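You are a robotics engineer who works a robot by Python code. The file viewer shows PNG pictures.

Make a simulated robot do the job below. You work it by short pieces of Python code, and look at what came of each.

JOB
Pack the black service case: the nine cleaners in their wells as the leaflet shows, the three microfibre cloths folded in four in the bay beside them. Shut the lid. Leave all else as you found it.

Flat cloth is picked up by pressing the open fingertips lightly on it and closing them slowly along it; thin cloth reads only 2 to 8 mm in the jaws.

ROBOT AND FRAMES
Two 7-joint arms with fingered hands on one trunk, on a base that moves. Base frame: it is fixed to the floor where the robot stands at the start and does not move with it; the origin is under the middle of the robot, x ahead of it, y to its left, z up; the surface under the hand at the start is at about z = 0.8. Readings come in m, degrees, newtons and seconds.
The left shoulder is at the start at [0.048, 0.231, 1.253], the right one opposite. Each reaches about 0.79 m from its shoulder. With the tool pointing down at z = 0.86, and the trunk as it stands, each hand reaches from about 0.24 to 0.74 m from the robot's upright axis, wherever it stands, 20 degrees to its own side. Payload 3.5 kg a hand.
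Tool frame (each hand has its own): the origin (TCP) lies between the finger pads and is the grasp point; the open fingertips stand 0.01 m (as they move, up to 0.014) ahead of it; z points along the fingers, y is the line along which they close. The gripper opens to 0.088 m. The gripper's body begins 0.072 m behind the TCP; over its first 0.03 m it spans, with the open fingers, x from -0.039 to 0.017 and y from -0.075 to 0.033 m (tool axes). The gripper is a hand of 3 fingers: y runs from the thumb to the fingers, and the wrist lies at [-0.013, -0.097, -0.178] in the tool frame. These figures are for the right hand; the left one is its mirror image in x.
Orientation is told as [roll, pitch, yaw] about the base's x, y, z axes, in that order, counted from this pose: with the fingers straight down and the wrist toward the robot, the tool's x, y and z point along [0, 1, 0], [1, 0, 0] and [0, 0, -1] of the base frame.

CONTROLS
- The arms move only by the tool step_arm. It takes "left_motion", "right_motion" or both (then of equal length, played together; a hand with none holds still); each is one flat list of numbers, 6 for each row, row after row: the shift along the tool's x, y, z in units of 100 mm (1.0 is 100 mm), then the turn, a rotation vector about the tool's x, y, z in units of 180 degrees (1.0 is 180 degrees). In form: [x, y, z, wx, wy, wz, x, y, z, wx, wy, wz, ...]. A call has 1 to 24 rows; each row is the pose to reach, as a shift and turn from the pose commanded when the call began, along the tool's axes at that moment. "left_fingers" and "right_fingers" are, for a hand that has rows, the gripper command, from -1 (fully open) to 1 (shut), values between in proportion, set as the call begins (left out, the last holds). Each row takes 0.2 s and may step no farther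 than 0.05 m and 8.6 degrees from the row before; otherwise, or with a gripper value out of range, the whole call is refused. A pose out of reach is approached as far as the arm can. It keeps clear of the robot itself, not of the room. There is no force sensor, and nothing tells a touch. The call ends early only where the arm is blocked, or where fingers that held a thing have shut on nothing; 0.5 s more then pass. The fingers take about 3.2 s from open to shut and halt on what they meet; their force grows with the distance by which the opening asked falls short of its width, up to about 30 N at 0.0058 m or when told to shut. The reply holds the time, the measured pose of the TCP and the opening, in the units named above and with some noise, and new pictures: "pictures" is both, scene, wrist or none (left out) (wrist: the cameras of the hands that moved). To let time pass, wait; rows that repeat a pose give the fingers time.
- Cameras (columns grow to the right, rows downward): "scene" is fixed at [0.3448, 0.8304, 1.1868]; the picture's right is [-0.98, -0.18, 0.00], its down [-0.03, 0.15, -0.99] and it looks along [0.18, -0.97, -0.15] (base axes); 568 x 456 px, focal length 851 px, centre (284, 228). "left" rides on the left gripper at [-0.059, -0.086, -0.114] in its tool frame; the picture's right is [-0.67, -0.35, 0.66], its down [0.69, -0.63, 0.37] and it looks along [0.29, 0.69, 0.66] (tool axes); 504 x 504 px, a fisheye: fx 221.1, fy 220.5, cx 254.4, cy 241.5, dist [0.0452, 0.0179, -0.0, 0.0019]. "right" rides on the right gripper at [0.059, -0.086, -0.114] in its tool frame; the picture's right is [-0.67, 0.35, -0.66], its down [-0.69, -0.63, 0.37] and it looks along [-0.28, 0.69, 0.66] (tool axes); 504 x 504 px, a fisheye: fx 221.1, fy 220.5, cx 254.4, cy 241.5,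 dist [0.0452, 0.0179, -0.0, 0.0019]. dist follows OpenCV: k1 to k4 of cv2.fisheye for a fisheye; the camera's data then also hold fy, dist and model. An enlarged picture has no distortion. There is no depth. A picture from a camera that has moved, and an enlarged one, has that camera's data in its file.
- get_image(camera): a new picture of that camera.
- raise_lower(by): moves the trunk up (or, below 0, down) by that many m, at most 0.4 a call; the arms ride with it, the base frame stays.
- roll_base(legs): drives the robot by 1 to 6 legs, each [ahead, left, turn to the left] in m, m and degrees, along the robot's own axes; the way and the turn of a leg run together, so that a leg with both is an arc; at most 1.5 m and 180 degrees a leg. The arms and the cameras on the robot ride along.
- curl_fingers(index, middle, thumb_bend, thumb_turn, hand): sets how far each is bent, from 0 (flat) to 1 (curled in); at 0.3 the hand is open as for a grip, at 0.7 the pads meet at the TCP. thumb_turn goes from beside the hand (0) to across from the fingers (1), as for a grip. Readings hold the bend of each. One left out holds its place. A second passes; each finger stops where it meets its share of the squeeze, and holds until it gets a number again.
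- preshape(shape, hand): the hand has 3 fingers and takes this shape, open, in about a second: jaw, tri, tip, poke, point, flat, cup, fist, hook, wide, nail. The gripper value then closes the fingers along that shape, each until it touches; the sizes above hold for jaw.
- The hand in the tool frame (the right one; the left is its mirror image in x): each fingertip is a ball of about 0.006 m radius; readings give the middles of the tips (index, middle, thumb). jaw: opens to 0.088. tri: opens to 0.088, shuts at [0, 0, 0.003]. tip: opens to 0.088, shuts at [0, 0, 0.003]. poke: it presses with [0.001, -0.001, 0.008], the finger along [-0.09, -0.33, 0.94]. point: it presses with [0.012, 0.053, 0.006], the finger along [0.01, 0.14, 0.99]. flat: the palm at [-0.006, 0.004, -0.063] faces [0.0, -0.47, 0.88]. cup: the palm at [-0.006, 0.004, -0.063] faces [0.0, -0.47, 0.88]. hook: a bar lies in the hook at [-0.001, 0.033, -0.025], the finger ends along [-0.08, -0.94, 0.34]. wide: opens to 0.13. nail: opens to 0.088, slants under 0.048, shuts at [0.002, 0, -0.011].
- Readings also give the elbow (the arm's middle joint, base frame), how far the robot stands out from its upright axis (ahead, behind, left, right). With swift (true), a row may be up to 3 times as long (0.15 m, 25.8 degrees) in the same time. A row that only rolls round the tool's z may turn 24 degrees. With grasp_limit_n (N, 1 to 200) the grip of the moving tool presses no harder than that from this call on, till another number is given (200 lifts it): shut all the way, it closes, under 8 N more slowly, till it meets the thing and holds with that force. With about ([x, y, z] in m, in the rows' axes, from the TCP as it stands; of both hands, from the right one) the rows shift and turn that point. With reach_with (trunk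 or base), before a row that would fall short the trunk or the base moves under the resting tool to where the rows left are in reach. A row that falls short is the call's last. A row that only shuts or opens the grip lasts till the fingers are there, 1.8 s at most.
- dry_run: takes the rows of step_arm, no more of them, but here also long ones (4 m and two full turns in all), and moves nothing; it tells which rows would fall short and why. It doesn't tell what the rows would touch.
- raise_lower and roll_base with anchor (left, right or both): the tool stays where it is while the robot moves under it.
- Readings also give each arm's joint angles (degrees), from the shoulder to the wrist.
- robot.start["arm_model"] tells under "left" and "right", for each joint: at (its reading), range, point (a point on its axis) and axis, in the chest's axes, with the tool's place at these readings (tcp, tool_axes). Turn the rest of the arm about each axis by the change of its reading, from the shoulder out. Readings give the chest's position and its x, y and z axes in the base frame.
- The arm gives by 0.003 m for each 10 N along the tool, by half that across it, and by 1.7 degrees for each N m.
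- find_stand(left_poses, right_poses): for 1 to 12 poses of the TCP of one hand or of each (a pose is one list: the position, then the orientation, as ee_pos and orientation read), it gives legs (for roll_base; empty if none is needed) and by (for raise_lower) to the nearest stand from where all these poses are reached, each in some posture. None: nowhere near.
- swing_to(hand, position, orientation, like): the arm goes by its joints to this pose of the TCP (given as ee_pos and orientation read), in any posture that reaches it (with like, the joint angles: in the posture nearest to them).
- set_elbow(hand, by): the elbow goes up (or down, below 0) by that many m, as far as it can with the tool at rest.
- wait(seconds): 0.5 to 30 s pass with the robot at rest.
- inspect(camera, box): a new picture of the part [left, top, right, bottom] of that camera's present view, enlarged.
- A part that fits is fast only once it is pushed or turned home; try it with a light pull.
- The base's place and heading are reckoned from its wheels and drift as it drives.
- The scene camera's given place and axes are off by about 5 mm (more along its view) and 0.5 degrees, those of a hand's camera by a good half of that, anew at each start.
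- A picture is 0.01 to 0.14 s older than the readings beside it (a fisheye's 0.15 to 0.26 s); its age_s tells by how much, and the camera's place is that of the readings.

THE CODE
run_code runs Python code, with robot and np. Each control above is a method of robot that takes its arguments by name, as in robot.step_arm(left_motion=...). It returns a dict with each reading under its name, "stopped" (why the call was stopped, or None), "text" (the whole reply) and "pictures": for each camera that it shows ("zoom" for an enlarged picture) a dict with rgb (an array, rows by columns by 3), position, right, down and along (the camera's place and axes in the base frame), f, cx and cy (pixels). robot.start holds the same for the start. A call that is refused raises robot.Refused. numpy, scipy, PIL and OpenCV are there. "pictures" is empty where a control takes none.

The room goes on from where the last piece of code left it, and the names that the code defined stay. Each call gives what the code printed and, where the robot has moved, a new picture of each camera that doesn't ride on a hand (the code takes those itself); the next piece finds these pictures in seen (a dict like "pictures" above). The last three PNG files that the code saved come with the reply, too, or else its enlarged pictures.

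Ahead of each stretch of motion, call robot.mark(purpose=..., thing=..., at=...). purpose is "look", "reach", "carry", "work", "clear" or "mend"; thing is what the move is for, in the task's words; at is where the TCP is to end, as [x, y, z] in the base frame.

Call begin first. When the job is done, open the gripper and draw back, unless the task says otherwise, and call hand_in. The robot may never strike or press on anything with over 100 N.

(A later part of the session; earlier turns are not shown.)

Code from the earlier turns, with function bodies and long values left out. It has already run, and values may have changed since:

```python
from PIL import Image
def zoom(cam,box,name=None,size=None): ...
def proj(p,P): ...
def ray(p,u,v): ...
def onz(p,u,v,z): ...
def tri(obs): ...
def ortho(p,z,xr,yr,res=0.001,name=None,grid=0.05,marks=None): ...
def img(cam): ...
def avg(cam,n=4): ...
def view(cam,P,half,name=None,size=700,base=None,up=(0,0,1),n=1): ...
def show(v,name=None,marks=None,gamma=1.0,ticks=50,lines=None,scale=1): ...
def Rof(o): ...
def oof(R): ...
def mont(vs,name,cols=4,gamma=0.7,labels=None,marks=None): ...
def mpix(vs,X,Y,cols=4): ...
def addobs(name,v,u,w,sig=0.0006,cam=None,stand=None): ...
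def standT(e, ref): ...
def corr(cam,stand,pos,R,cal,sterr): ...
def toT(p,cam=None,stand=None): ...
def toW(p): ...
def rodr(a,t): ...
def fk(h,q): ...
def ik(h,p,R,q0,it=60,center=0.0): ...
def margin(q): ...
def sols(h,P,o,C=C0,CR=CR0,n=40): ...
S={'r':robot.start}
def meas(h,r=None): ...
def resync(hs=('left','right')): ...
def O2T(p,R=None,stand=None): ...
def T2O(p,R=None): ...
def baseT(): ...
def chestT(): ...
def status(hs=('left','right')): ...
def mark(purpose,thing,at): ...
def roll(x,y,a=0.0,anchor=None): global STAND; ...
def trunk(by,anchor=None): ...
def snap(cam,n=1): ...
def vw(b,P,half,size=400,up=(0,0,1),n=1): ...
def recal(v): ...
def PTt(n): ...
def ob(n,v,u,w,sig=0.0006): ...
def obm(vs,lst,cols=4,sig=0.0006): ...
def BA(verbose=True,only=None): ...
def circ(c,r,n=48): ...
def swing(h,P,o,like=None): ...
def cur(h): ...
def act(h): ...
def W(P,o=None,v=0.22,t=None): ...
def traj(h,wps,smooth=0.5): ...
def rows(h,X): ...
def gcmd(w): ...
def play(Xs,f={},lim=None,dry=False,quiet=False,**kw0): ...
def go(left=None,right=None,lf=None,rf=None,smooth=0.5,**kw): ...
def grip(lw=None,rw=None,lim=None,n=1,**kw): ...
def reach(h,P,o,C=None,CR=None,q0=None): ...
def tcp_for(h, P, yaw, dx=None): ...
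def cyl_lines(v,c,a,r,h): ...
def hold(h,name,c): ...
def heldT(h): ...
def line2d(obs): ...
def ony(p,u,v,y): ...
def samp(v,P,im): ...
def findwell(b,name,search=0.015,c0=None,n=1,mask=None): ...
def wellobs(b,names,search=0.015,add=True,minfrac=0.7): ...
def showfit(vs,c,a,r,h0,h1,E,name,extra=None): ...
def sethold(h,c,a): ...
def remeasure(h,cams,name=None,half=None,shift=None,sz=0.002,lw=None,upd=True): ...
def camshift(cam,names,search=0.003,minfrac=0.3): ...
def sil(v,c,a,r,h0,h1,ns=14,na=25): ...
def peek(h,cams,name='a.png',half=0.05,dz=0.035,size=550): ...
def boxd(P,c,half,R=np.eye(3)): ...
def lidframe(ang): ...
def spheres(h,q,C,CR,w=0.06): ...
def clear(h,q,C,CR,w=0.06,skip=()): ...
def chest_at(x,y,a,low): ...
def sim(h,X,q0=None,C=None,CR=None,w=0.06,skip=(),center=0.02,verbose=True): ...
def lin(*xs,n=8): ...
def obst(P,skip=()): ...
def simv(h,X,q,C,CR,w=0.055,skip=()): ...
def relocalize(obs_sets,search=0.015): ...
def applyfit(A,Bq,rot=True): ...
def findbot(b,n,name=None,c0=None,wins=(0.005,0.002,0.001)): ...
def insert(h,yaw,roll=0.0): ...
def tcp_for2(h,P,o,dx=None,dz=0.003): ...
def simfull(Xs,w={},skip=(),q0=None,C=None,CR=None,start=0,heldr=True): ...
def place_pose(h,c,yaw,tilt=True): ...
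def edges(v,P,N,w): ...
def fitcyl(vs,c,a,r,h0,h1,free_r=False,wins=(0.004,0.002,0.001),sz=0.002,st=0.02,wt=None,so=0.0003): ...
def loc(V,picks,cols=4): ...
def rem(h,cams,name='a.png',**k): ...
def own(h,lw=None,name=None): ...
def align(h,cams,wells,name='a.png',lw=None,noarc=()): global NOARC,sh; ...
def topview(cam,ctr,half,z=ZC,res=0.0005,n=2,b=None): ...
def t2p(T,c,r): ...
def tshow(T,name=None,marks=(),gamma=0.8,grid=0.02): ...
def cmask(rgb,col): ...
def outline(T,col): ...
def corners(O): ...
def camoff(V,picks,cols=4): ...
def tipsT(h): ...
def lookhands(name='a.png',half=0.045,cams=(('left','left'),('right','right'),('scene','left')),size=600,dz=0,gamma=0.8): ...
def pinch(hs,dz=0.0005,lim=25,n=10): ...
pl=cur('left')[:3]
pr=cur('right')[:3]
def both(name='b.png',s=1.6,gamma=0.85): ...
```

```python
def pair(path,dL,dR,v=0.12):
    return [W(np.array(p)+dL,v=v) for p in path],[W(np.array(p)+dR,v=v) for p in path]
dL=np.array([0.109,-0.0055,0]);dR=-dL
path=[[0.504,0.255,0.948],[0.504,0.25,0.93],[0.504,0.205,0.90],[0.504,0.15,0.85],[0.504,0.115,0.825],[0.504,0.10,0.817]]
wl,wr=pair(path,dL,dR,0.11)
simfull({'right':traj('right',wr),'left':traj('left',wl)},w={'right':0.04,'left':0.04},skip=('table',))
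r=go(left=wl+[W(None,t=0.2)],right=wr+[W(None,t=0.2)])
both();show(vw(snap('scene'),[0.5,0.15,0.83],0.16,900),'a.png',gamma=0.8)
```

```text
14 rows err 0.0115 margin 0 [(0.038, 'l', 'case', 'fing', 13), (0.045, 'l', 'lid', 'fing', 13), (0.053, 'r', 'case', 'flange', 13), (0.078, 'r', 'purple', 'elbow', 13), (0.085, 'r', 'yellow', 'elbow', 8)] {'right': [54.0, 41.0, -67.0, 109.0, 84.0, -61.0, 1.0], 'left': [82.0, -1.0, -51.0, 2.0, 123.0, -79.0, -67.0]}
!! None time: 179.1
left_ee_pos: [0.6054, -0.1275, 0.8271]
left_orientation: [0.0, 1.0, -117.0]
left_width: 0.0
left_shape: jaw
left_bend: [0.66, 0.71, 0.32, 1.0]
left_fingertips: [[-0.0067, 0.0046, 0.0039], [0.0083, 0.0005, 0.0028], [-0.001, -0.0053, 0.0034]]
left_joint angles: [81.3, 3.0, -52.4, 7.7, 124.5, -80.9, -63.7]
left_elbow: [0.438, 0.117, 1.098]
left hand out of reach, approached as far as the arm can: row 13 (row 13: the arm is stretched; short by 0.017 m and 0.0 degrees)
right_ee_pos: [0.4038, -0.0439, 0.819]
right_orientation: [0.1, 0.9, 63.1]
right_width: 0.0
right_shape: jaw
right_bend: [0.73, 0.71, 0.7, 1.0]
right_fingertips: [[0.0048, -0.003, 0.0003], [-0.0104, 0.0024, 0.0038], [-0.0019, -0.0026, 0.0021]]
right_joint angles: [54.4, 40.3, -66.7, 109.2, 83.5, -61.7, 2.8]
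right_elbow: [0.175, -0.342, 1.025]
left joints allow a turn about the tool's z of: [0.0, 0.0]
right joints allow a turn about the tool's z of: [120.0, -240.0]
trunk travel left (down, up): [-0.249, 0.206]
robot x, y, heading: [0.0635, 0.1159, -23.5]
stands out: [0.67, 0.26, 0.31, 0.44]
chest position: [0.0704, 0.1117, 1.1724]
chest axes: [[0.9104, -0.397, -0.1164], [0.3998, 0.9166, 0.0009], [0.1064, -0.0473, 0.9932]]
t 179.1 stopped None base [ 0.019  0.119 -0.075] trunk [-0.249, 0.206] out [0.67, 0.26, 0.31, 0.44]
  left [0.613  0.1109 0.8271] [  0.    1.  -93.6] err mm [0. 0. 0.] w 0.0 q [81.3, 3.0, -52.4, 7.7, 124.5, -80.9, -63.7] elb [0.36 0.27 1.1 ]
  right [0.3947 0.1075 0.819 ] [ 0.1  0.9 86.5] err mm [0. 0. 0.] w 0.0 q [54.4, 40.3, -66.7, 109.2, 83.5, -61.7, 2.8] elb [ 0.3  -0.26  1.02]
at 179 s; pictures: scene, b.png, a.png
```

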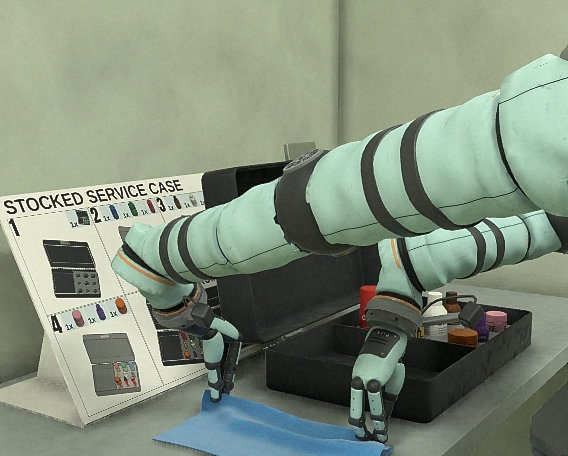

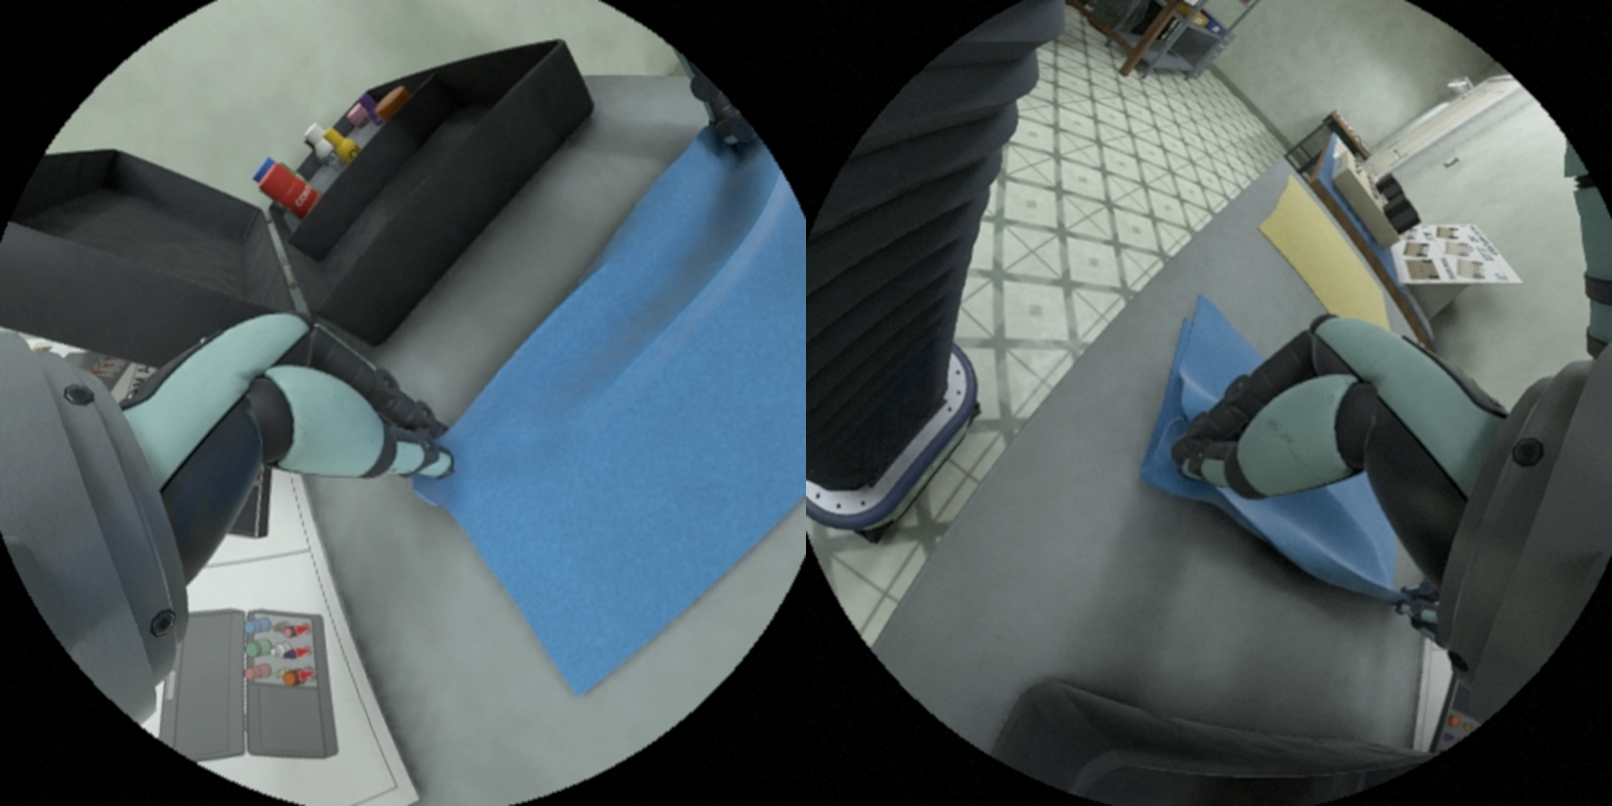

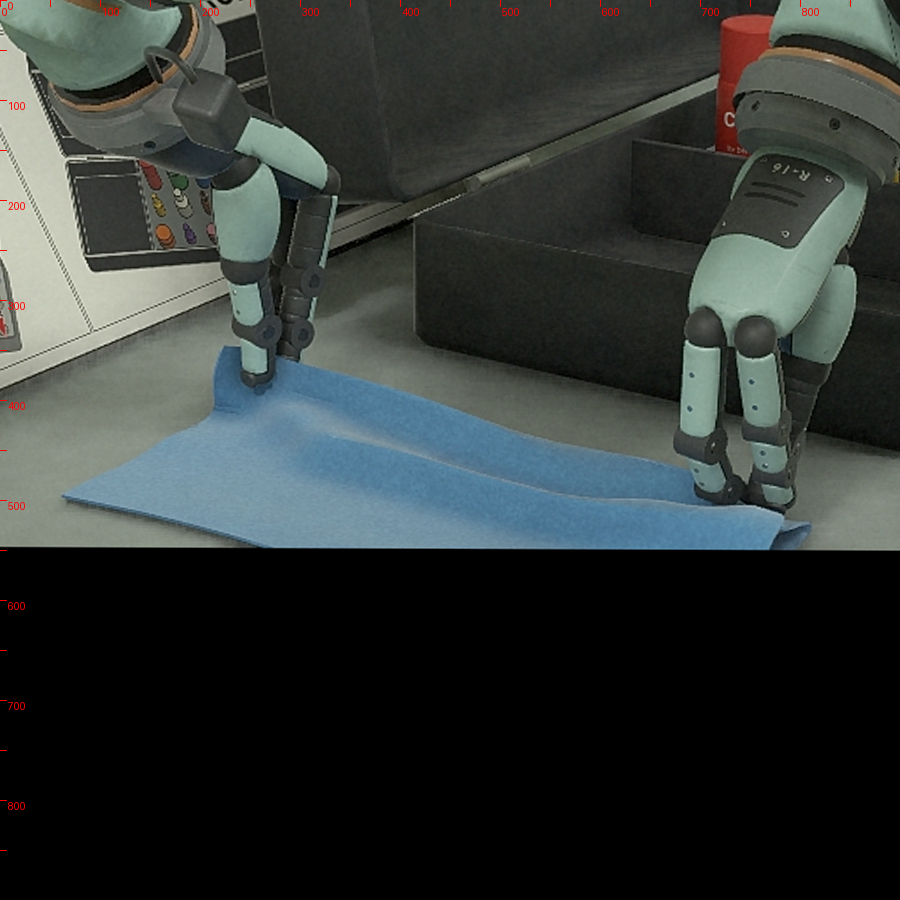

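```python
mark('clear','blue microfibre cloth',[0.5,0.15,0.93])
grip(lw=0.04,rw=0.04)
lookhands('c.png',half=0.08,dz=-0.005)
pl=cur('left')[:3];pr=cur('right')[:3]
wl=[W(pl+[-0.008,0.012,0.045],v=0.12),W([0.56,0.25,0.95],[0,0.8,-45])]
wr=[W(pr+[0,0,0.05],v=0.12),W([0.45,0.08,0.95],[0,0.8,45])]
def safe(left=None,right=None,w={},skip=('table',),**k):
    Xs={h:traj(h,x) for h,x in(('left',left),('right',right)) if x is not None}
    return simfull(Xs,w=w,skip=skip,**k)
safe(wl,wr)
r=go(left=wl+[W(None,t=0.3)],right=wr+[W(None,t=0.3)],lf=0.046,rf=0.046)
both()
T1=topview('left',[0.5,0.17],0.17,z=0.808);T2=topview('right',[0.5,0.17],0.17,z=0.808)
M=Image.new('RGB',(1360,680));M.paste(tshow(T1),(0,0));M.paste(tshow(T2),(680,0));M.save('a.png')
```

```text
t 180.5 stopped None base [ 0.019  0.119 -0.075] trunk [-0.249, 0.206] out [0.67, 0.26, 0.31, 0.44]
  left [0.6133 0.1112 0.8271] [  0.    1.  -93.5] err mm [0.3 0.3 0. ] w 0.0406 q [81.3, 3.0, -52.4, 7.7, 124.5, -80.9, -63.7] elb [0.36 0.27 1.1 ]
  right [0.3949 0.1077 0.819 ] [ 0.1  0.9 86.5] err mm [0.1 0.3 0. ] w 0.0386 q [54.4, 40.3, -66.7, 109.2, 83.5, -61.7, 2.8] elb [ 0.3  -0.26  1.02]
11 rows err 0.1199 margin 0 [(0.054, 'l', 'case', 'fing', 0), (0.055, 'l', 'lid', 'fing', 0), (0.059, 'r', 'case', 'thumb', 0), (0.08, 'r', 'purple', 'elbow', 0), (0.089, 'l', 'leaflet', 'fing', 0)] {'left': [91.0, 15.0, -39.0, 2.0, 113.0, -100.0, -17.0], 'right': [67.0, 49.0, -60.0, 122.0, 77.0, -81.0, 64.0]}
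t 183.1 stopped None base [ 0.019  0.119 -0.075] trunk [-0.249, 0.206] out [0.59, 0.26, 0.5, 0.46]
  left [0.5585 0.2519 0.9504] [  0.    0.7 -44.9] err mm [-1.5  1.9  0.4] w 0.0449 q [71.9, 59.7, -64.4, 101.5, 91.3, -60.6, 30.8] elb [0.31 0.55 1.15]
  right [0.4504 0.0806 0.9503] [ 0.1  0.9 44.8] err mm [0.4 0.6 0.3] w 0.0441 q [67.3, 48.5, -59.9, 122.3, 77.5, -81.8, 65.1] elb [ 0.33 -0.28  1.1 ]
at 183 s; pictures: scene, c.png, b.png, a.png
```

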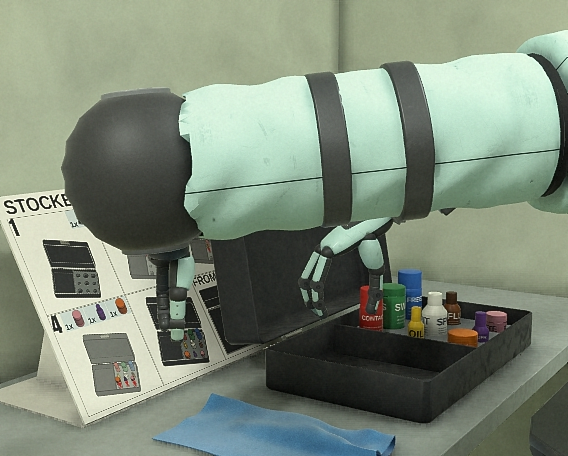

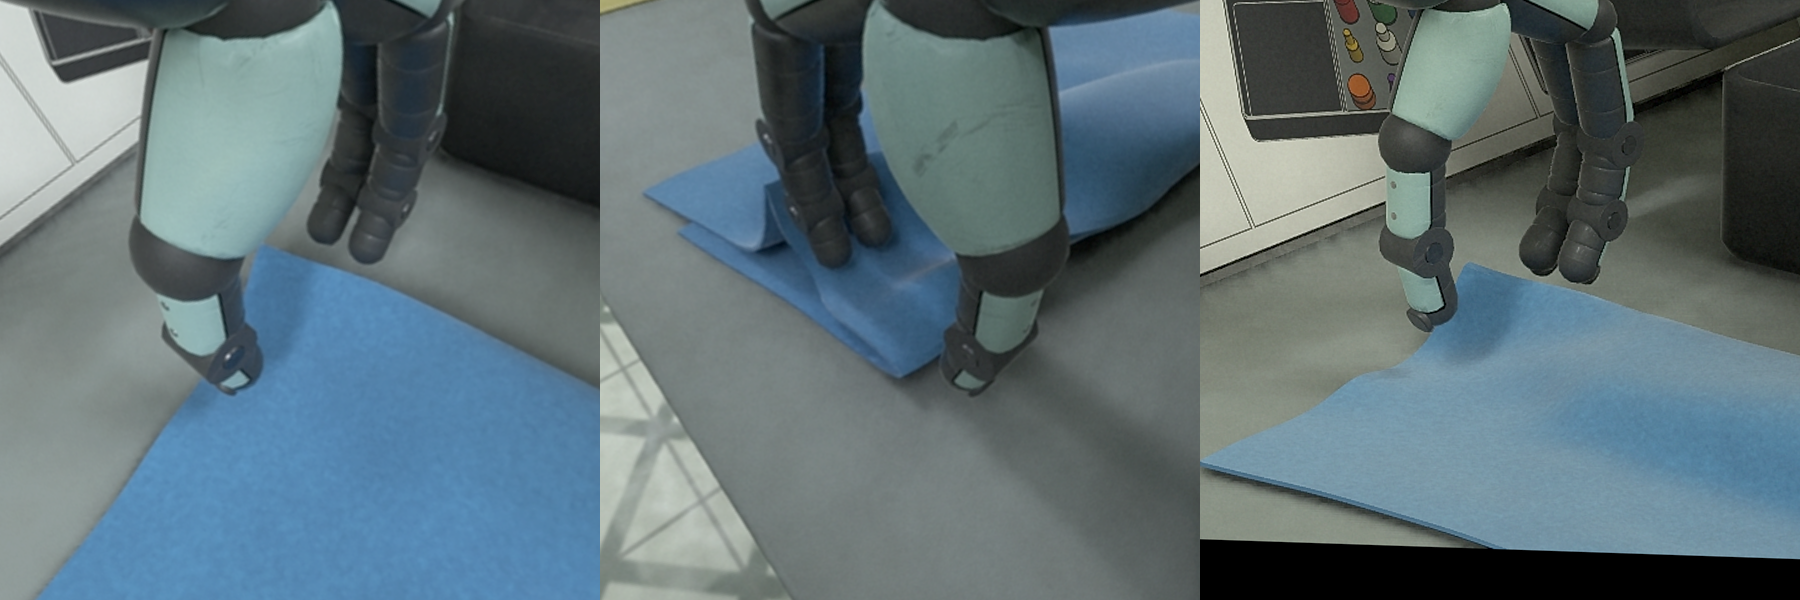

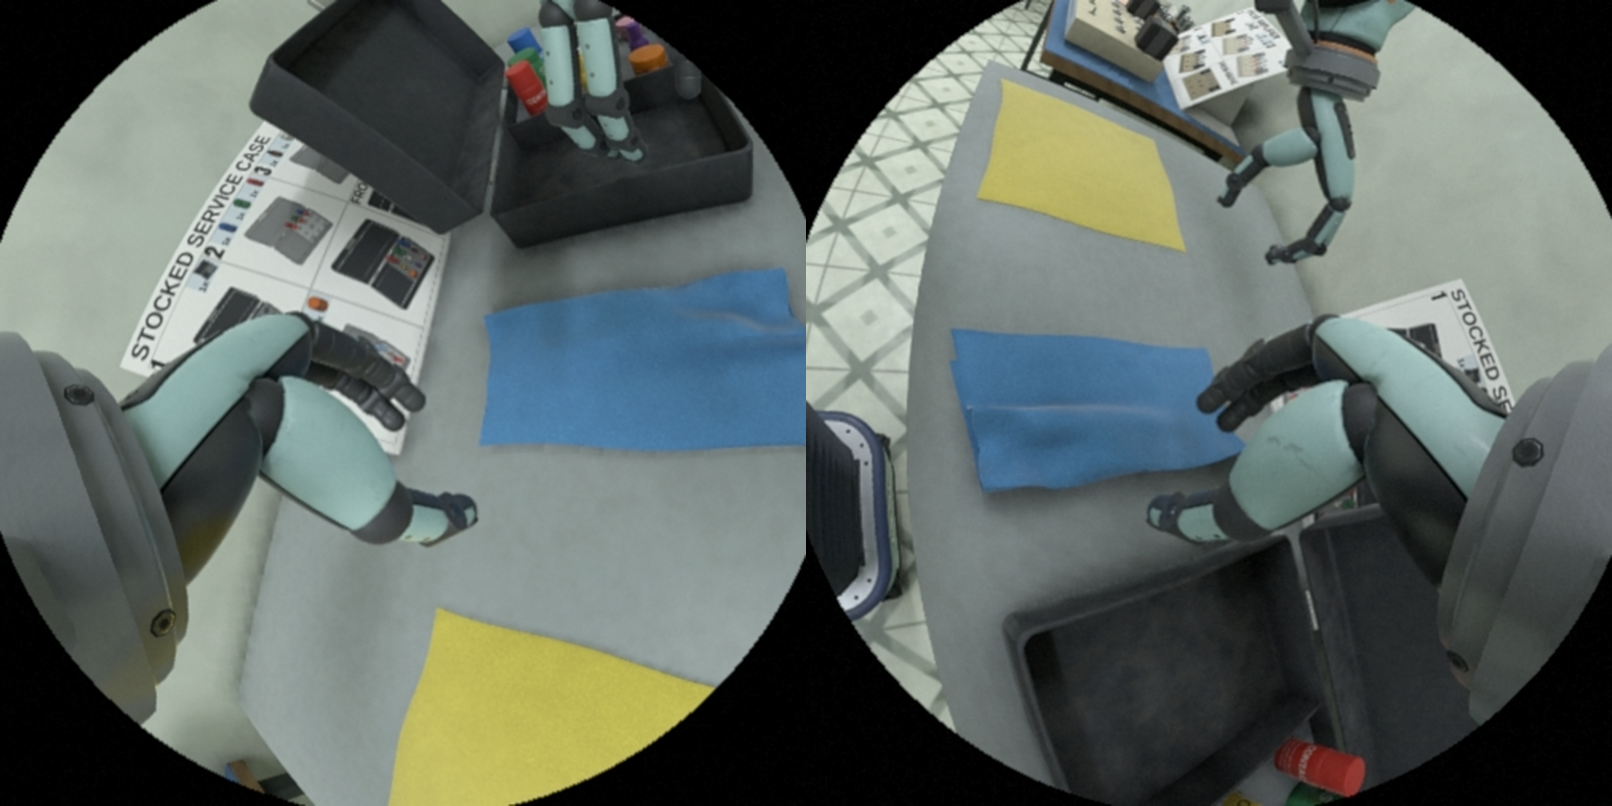

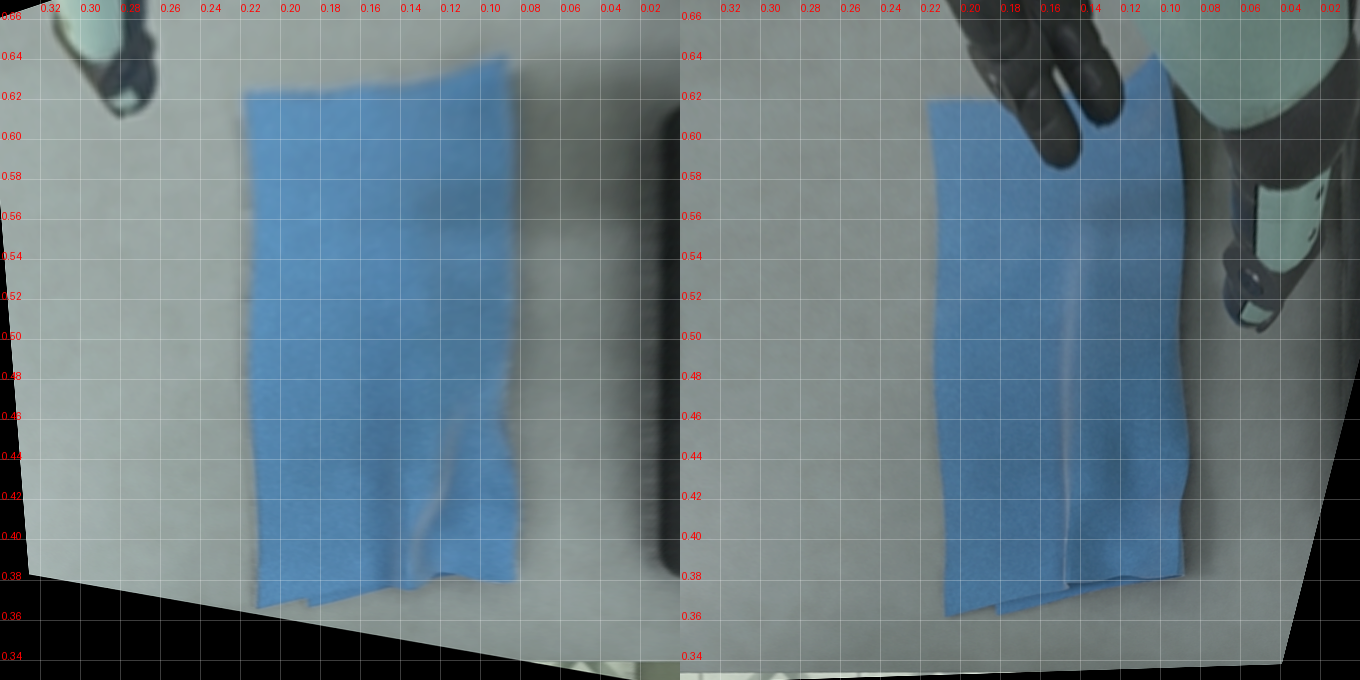

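```python
v1=vw(snap('right'),[0.39,0.15,0.812],0.075,800,n=3,up=(1,0,0));v2=vw(snap('scene'),[0.49,0.15,0.812],0.13,800,n=3)
M=Image.new('RGB',(1600,800));M.paste(show(v1,gamma=0.7),(0,0));M.paste(show(v2,gamma=0.7),(800,0));M.save('a.png')
v3=vw(snap('left'),[0.40,0.15,0.812],0.08,800,n=3);show(v3,'b.png',gamma=0.7)
```

```text
at 183 s; pictures: a.png, b.png
```

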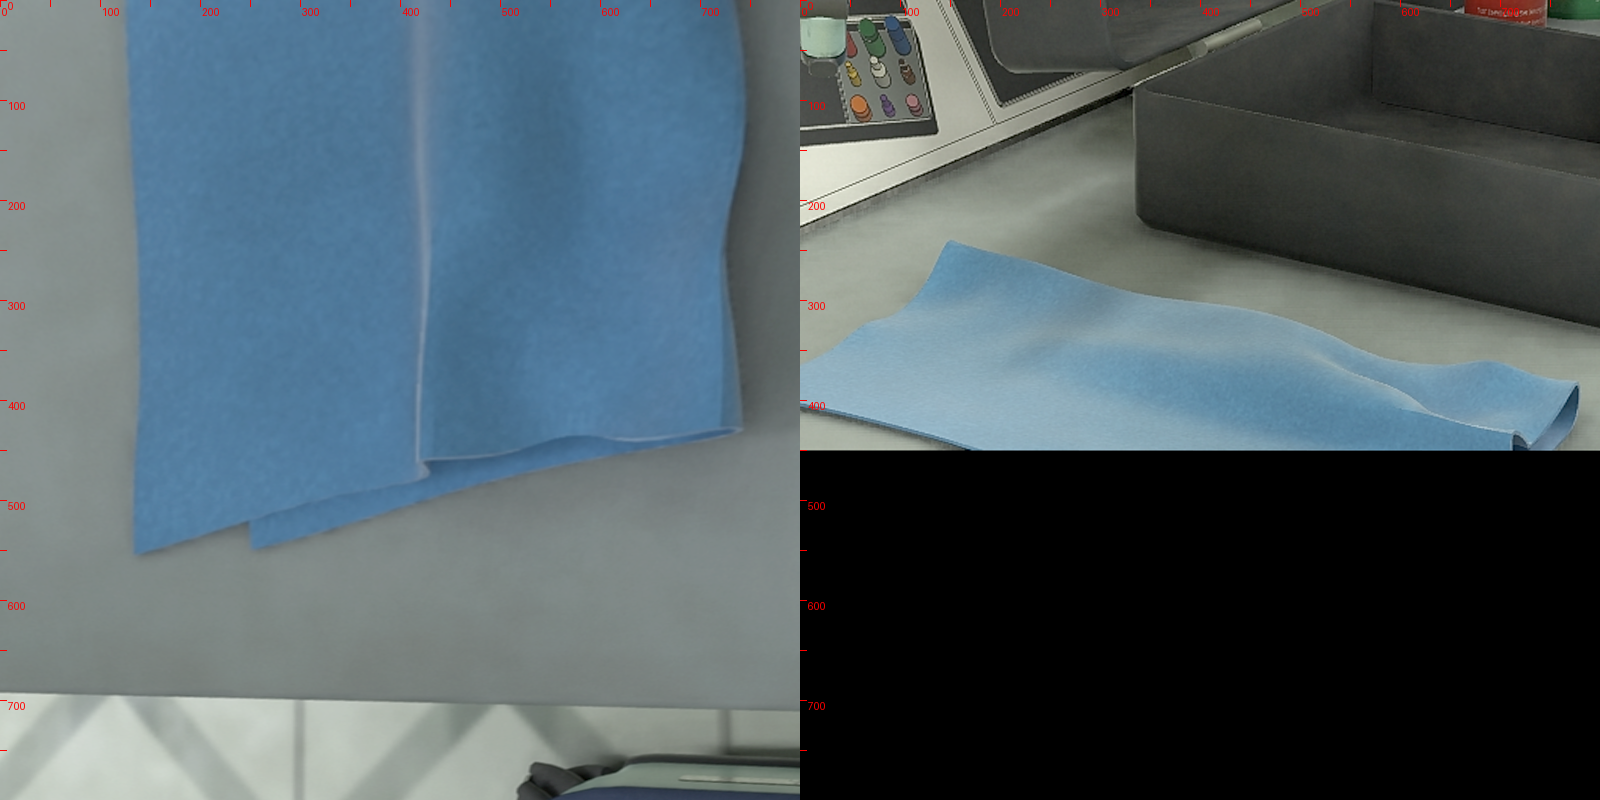

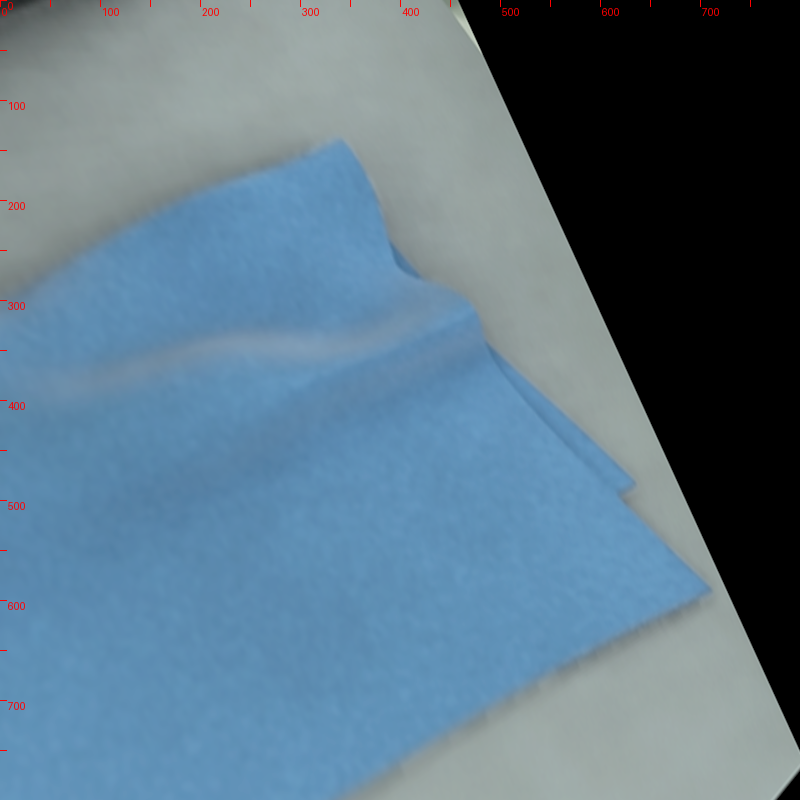

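```python
resync()
Pc=np.array([0.502,0.154,0.8095]);oR=[0,0.8,1]
mark('reach','blue microfibre cloth',Pc)
wr=[W(Pc+[-0.003,-0.005,0.06],oR),W(Pc+[0,0,0.012],v=0.12),W(Pc,v=0.025)]
wl=[W([0.56,0.36,0.93],[0,0,-55])]
safe(wl,wr,w={'left':0.046,'right':0.052})
go(left=wl,right=wr,rf=0.052)
lookhands('a.png',half=0.08,cams=(('left','right'),('right','right'),('scene','right')))
```

```text
13 rows err 0.0002 margin 22 [(0.079, 'r', 'purple', 'elbow', 9), (0.083, 'r', 'yellow', 'elbow', 7), (0.092, 'r', 'orange', 'elbow', 10), (0.093, 'r', 'case', 'thumb', 1), (0.093, 'r', 'white', 'elbow', 5)] {'left': [62.0, 69.0, -58.0, 93.0, 113.0, -58.0, -9.0], 'right': [64.0, 19.0, -74.0, 90.0, 53.0, -98.0, 115.0]}
t 186.5 stopped None base [ 0.019  0.119 -0.075] trunk [-0.249, 0.206] out [0.59, 0.26, 0.54, 0.32]
  left [0.5596 0.3591 0.93  ] [ -0.3  -0.3 -54.9] err mm [-0.4 -0.9  0. ] w 0.0449 q [61.1, 69.1, -57.1, 93.7, 113.1, -58.2, -8.4] elb [0.27 0.59 1.14]
  right [0.5019 0.1549 0.8109] [-0.1  0.3  1.2] err mm [-0.1  0.9  1.4] w 0.0499 q [63.5, 18.9, -72.6, 91.0, 52.4, -98.8, 114.4] elb [ 0.34 -0.14  1.02]
at 186 s; pictures: scene, a.png
```

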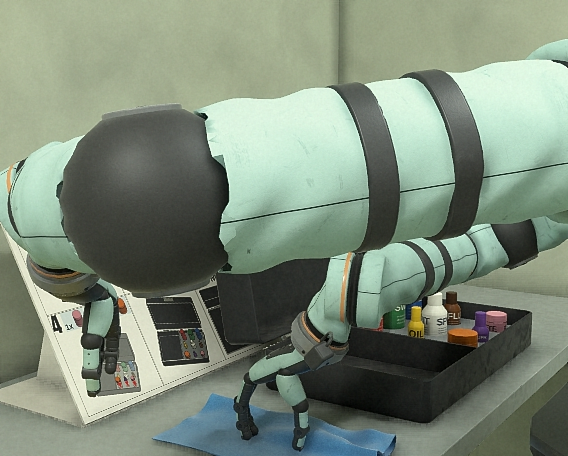

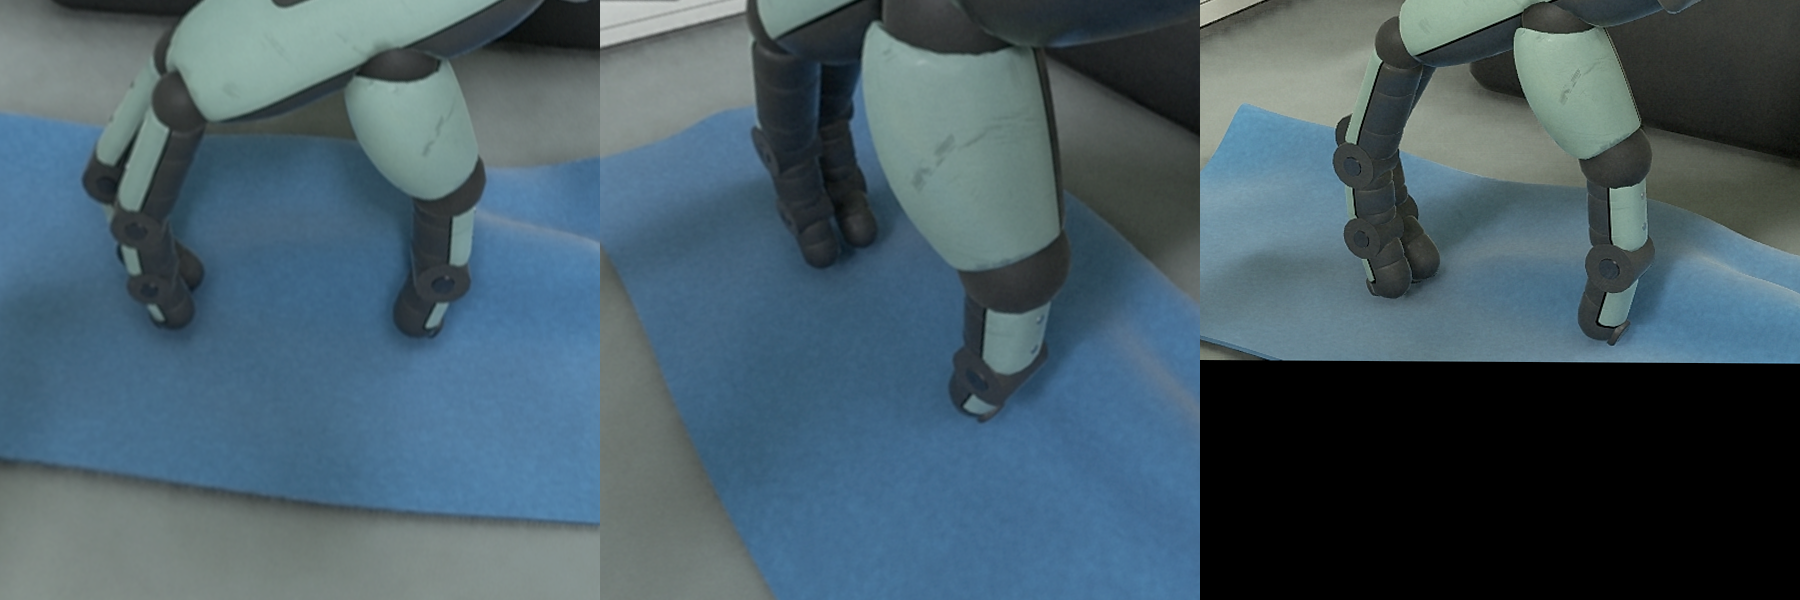

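```python
mark('work','blue microfibre cloth',Pc+[0,0,0.14])
r=pinch(['right'],dz=0.0,n=9)
lookhands('b.png',half=0.09,cams=(('left','right'),('right','right'),('scene','right')))
r=go(right=[W(Pc+[0,0,0.052],v=0.07),W(None,t=0.3)])
lookhands('a.png',half=0.13,dz=-0.03,cams=(('left','right'),('right','right'),('scene','right')))
```

```text
t 190.6 stopped None base [ 0.019  0.119 -0.075] trunk [-0.249, 0.206] out [0.59, 0.26, 0.54, 0.32]
  right [0.5024 0.1552 0.8118] [-0.1  0.5  1.1] err mm [0.4 1.2 2.3] w 0.0 q [63.6, 18.9, -72.5, 90.8, 52.7, -98.8, 114.2] elb [ 0.34 -0.14  1.02]
[[[0.0047, 0.0016, 0.0033], [-0.0097, 0.0027, 0.0039], [-0.0016, -0.0105, 0.0025]]]
t 193.1 stopped None base [ 0.019  0.119 -0.075] trunk [-0.249, 0.206] out [0.59, 0.26, 0.54, 0.32]
  right [0.502  0.1533 0.8609] [-0.1  0.6  1.2] err mm [-0.  -0.7 -0.6] w 0.0 q [66.9, 21.0, -68.8, 96.8, 60.8, -107.1, 116.9] elb [ 0.35 -0.14  1.04]
at 193 s; pictures: scene, b.png, a.png
```

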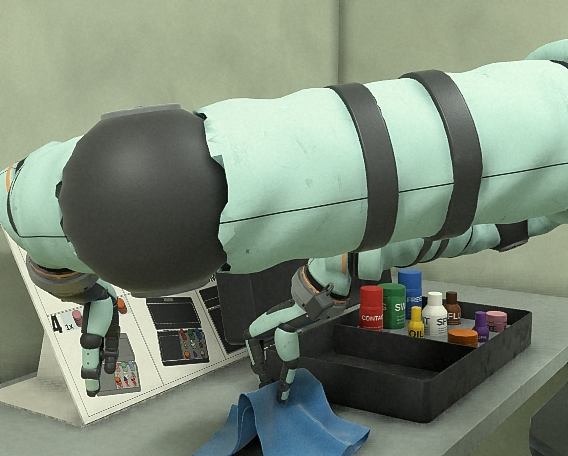

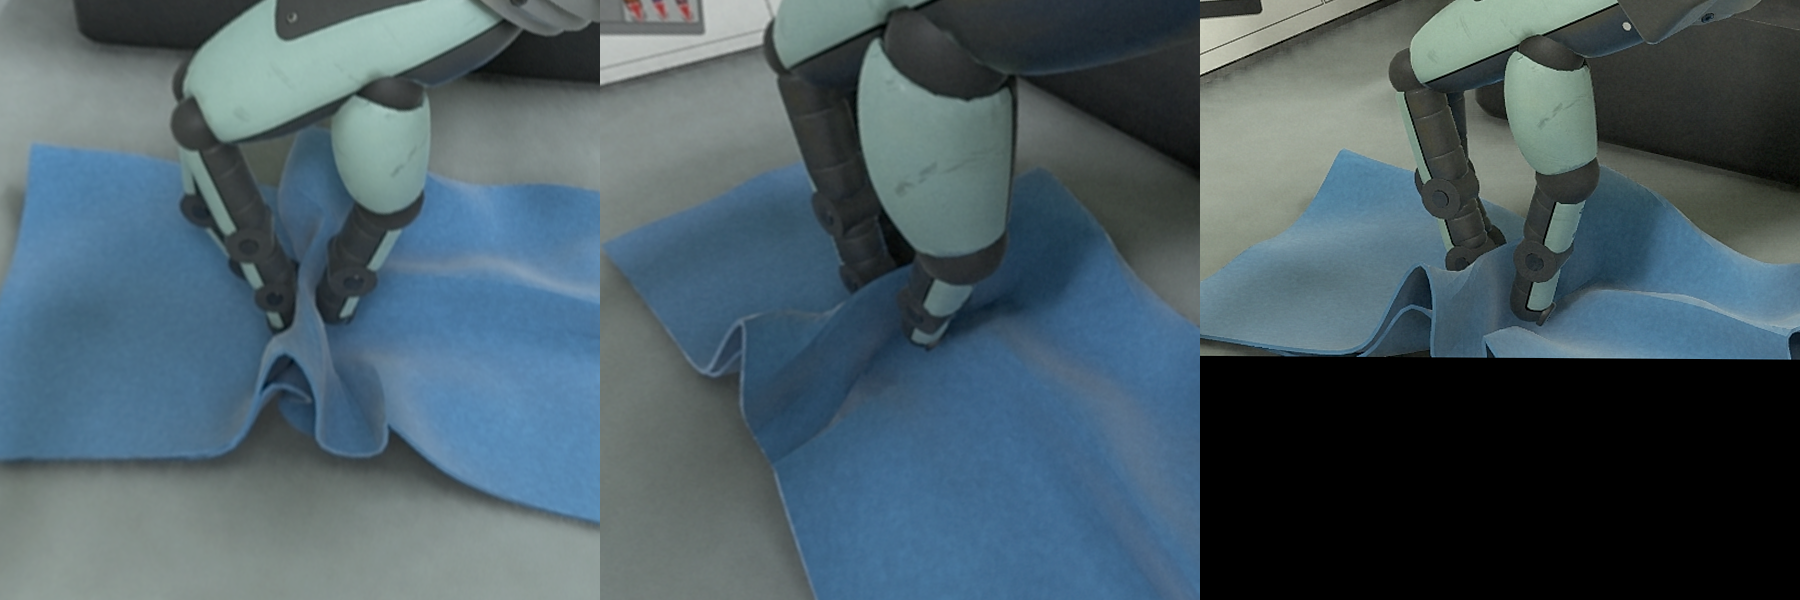

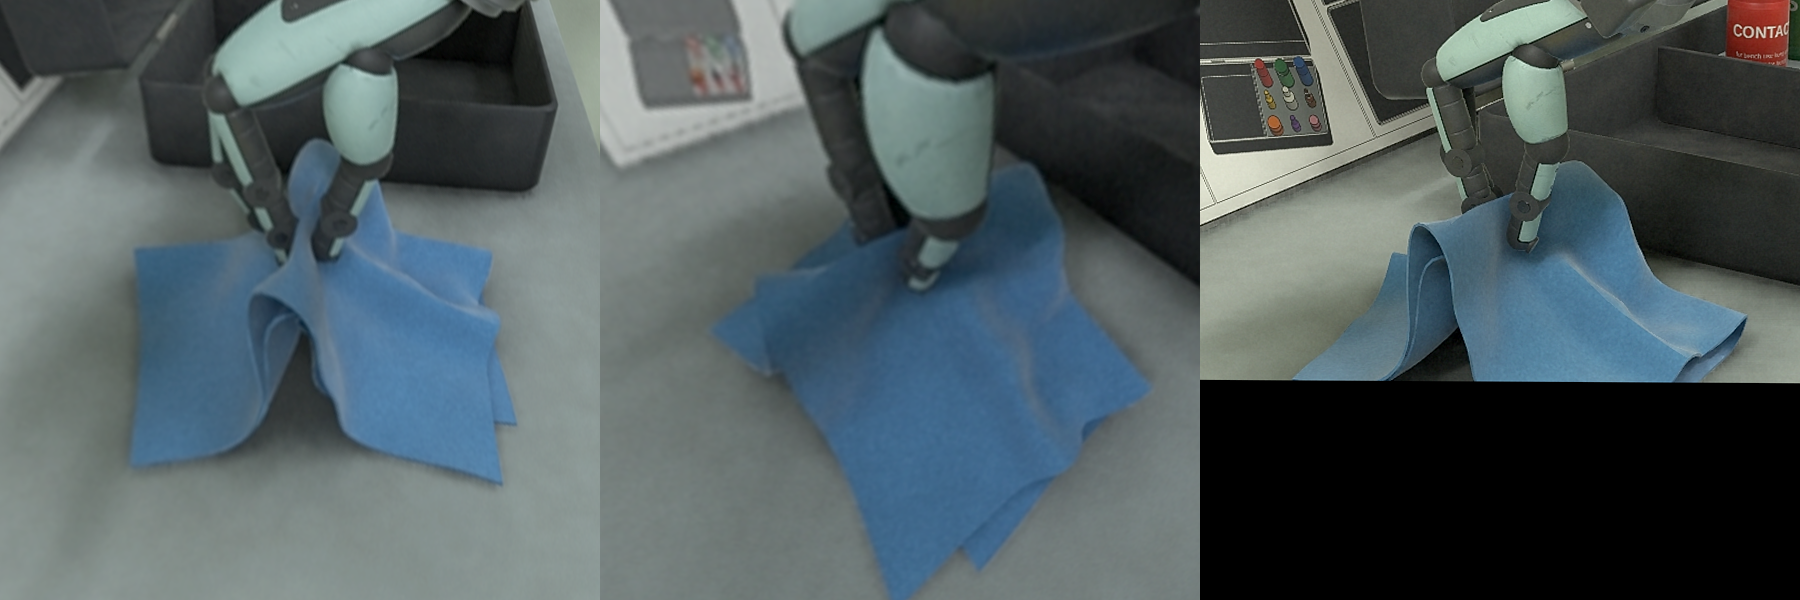

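```python
mark('carry','blue microfibre cloth',[0.44,-0.083,0.83])
r=go(right=[W([0.502,0.154,0.95],v=0.1),W([0.51,0.13,1.01],v=0.12),W(None,t=0.5)])
lookhands('a.png',half=0.12,dz=-0.06,cams=(('left','right'),('right','right'),('scene','right')))
```

```text
t 195.6 stopped None base [ 0.019  0.119 -0.075] trunk [-0.249, 0.206] out [0.59, 0.26, 0.54, 0.34]
  right [0.5097 0.1295 1.0102] [-0.1  0.6  1.2] err mm [-0.3 -0.5  0.2] w 0.0 q [80.1, 28.9, -57.9, 105.7, 87.5, -124.5, 123.1] elb [ 0.38 -0.16  1.13]
at 196 s; pictures: scene, a.png
```

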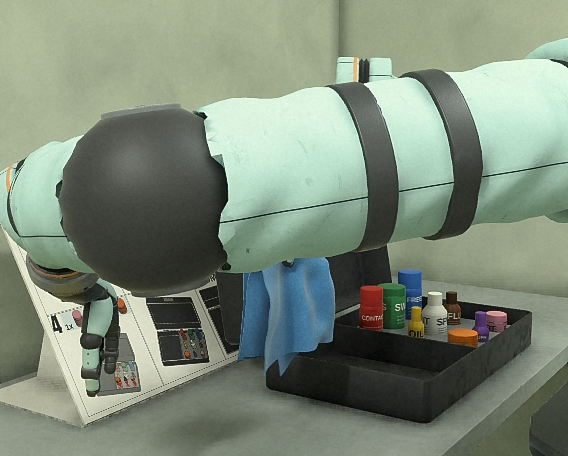

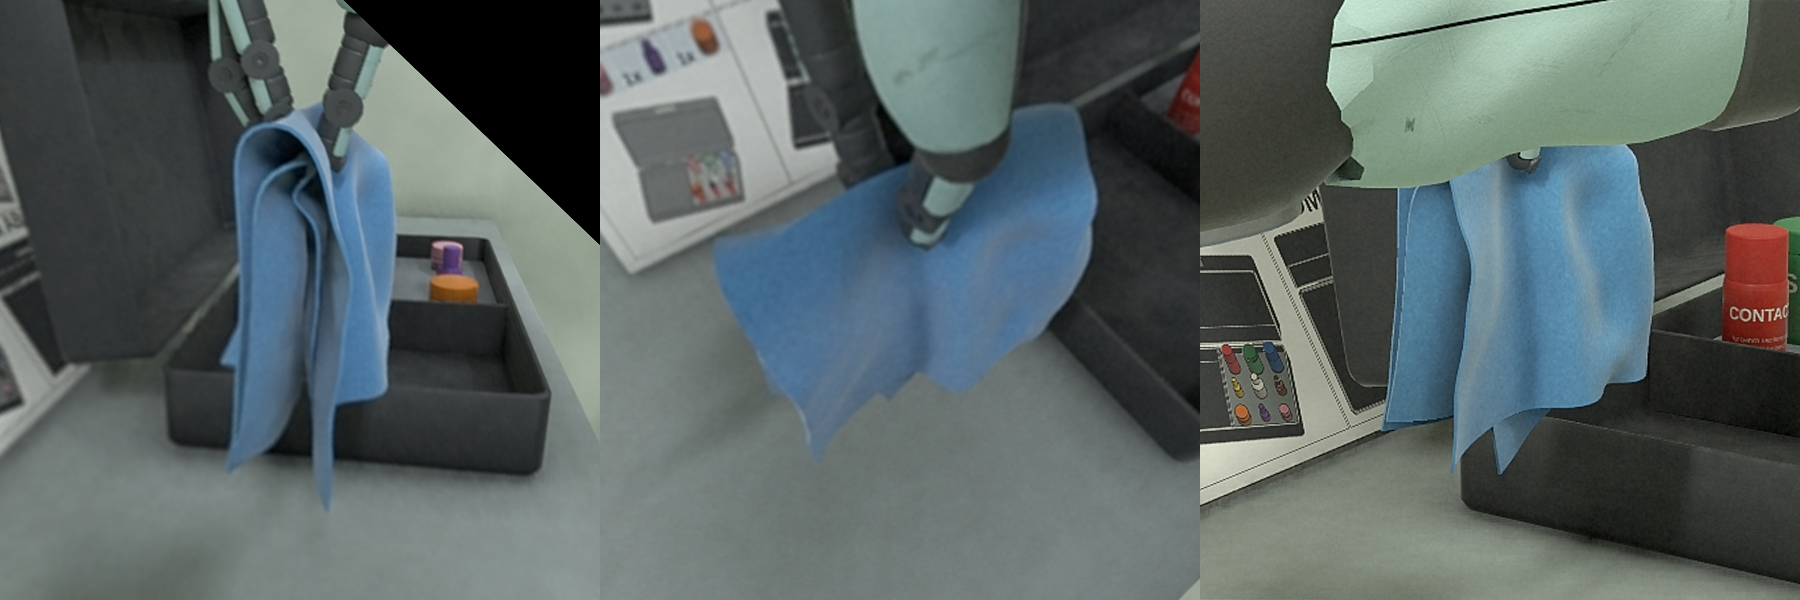

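```python
Ph=act('right')[:3]
vL=vw(snap('left'),Ph+[0,0,-0.06],0.12,600);vR=vw(snap('right'),Ph+[0,0,-0.06],0.12,600);vS=vw(snap('scene'),Ph+[0,0,-0.06],0.12,600)
for n,o in [('near outer low',[(vL,329,511),(vR,217,462),(vS,253,473)]),('far low',[(vL,229,473),(vS,186,431)]),('right low',[(vL,388,392),(vS,447,379)]),('right top',[(vR,476,105),(vS,432,148)])]:
    P,e=tri(o);print(n,(P-Ph).round(3),e)
```

```text
near outer low [-0.02   0.06  -0.113] [0.0011, 0.0016, 0.0015]
far low [ 0.015  0.059 -0.103] [0.0012, 0.0012]
right low [-0.038 -0.043 -0.107] [0.0107, 0.0107]
right top [ 0.002 -0.09  -0.012] [0.0077, 0.0077]
at 197 s; pictures: 949_zoom.png, 951_zoom.png, 953_zoom.png
```

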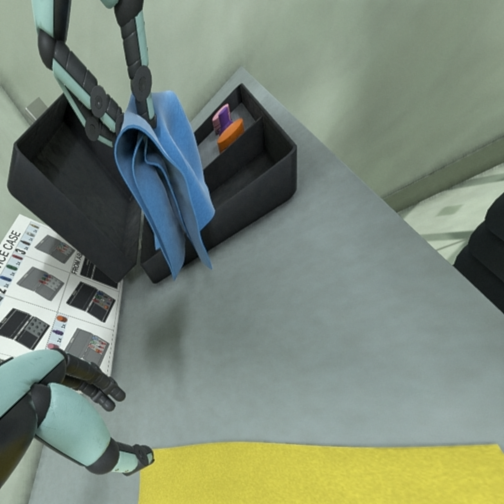

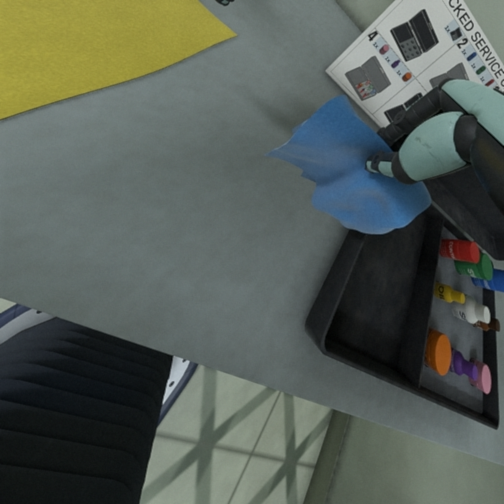

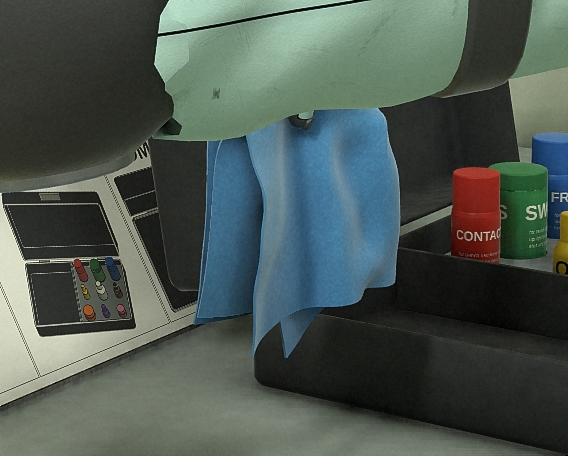

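```python
resync()
yb=-0.081
wr=[W([0.555,0.0,1.005],v=0.16),W([0.572,yb,0.985],v=0.12),W([0.574,yb,0.93],v=0.1),W([0.552,yb,0.907],v=0.09),W([0.49,yb,0.857],v=0.1),W([0.452,yb,0.83],v=0.09),W([0.442,yb,0.823],v=0.06),W(None,t=0.2)]
q=safe(None,wr,w={'right':0.01})
C,CR=chestT();print(clear('right',q['right'],C,CR,0.04)[:3])
```

```text
23 rows err 0.0001 margin 19 [(-0.021, 'r', 'case', 'fing', 21), (0.036, 'r', 'lid', 'knuck', 8), (0.059, 'r', 'orange', 'flange', 19), (0.072, 'r', 'yellow', 'flange', 15), (0.079, 'r', 'red', 'palm', 12)] {'right': [31.0, 56.0, -48.0, 125.0, 47.0, -90.0, 93.0]}
[(-0.022, 'case', 'fing'), (0.007, 'table', 'fing'), (0.062, 'orange', 'flange')]
at 197 s; pictures: none, as the robot has not moved
```

```python
_obst2=obst
def obst(P,skip=()):
    d=_obst2(P,skip);cav=boxd(P,np.array([0.499,-0.083,0.908]),np.array([0.114,0.087,0.1]));d['case']=np.maximum(d['case'],-cav);return d
print(clear('right',q['right'],C,CR,0.04)[:3])
go(right=wr)
lookhands('a.png',half=0.11,dz=0.0,cams=(('left','right'),('right','right'),('scene','right')))
show(snap('right'),'b.png',scale=2,gamma=0.7)
```

```text
[(0.003, 'case', 'fing'), (0.007, 'table', 'fing'), (0.062, 'orange', 'flange')]
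t 201.8 stopped None base [ 0.019  0.119 -0.075] trunk [-0.249, 0.206] out [0.59, 0.26, 0.54, 0.53]
  right [ 0.4411 -0.0812  0.8225] [0.  0.5 1.1] err mm [-0.9 -0.2 -0.5] w 0.0 q [31.1, 55.8, -48.6, 125.9, 47.3, -90.8, 94.1] elb [ 0.2  -0.34  1.01]
at 202 s; pictures: scene, a.png, b.png
```

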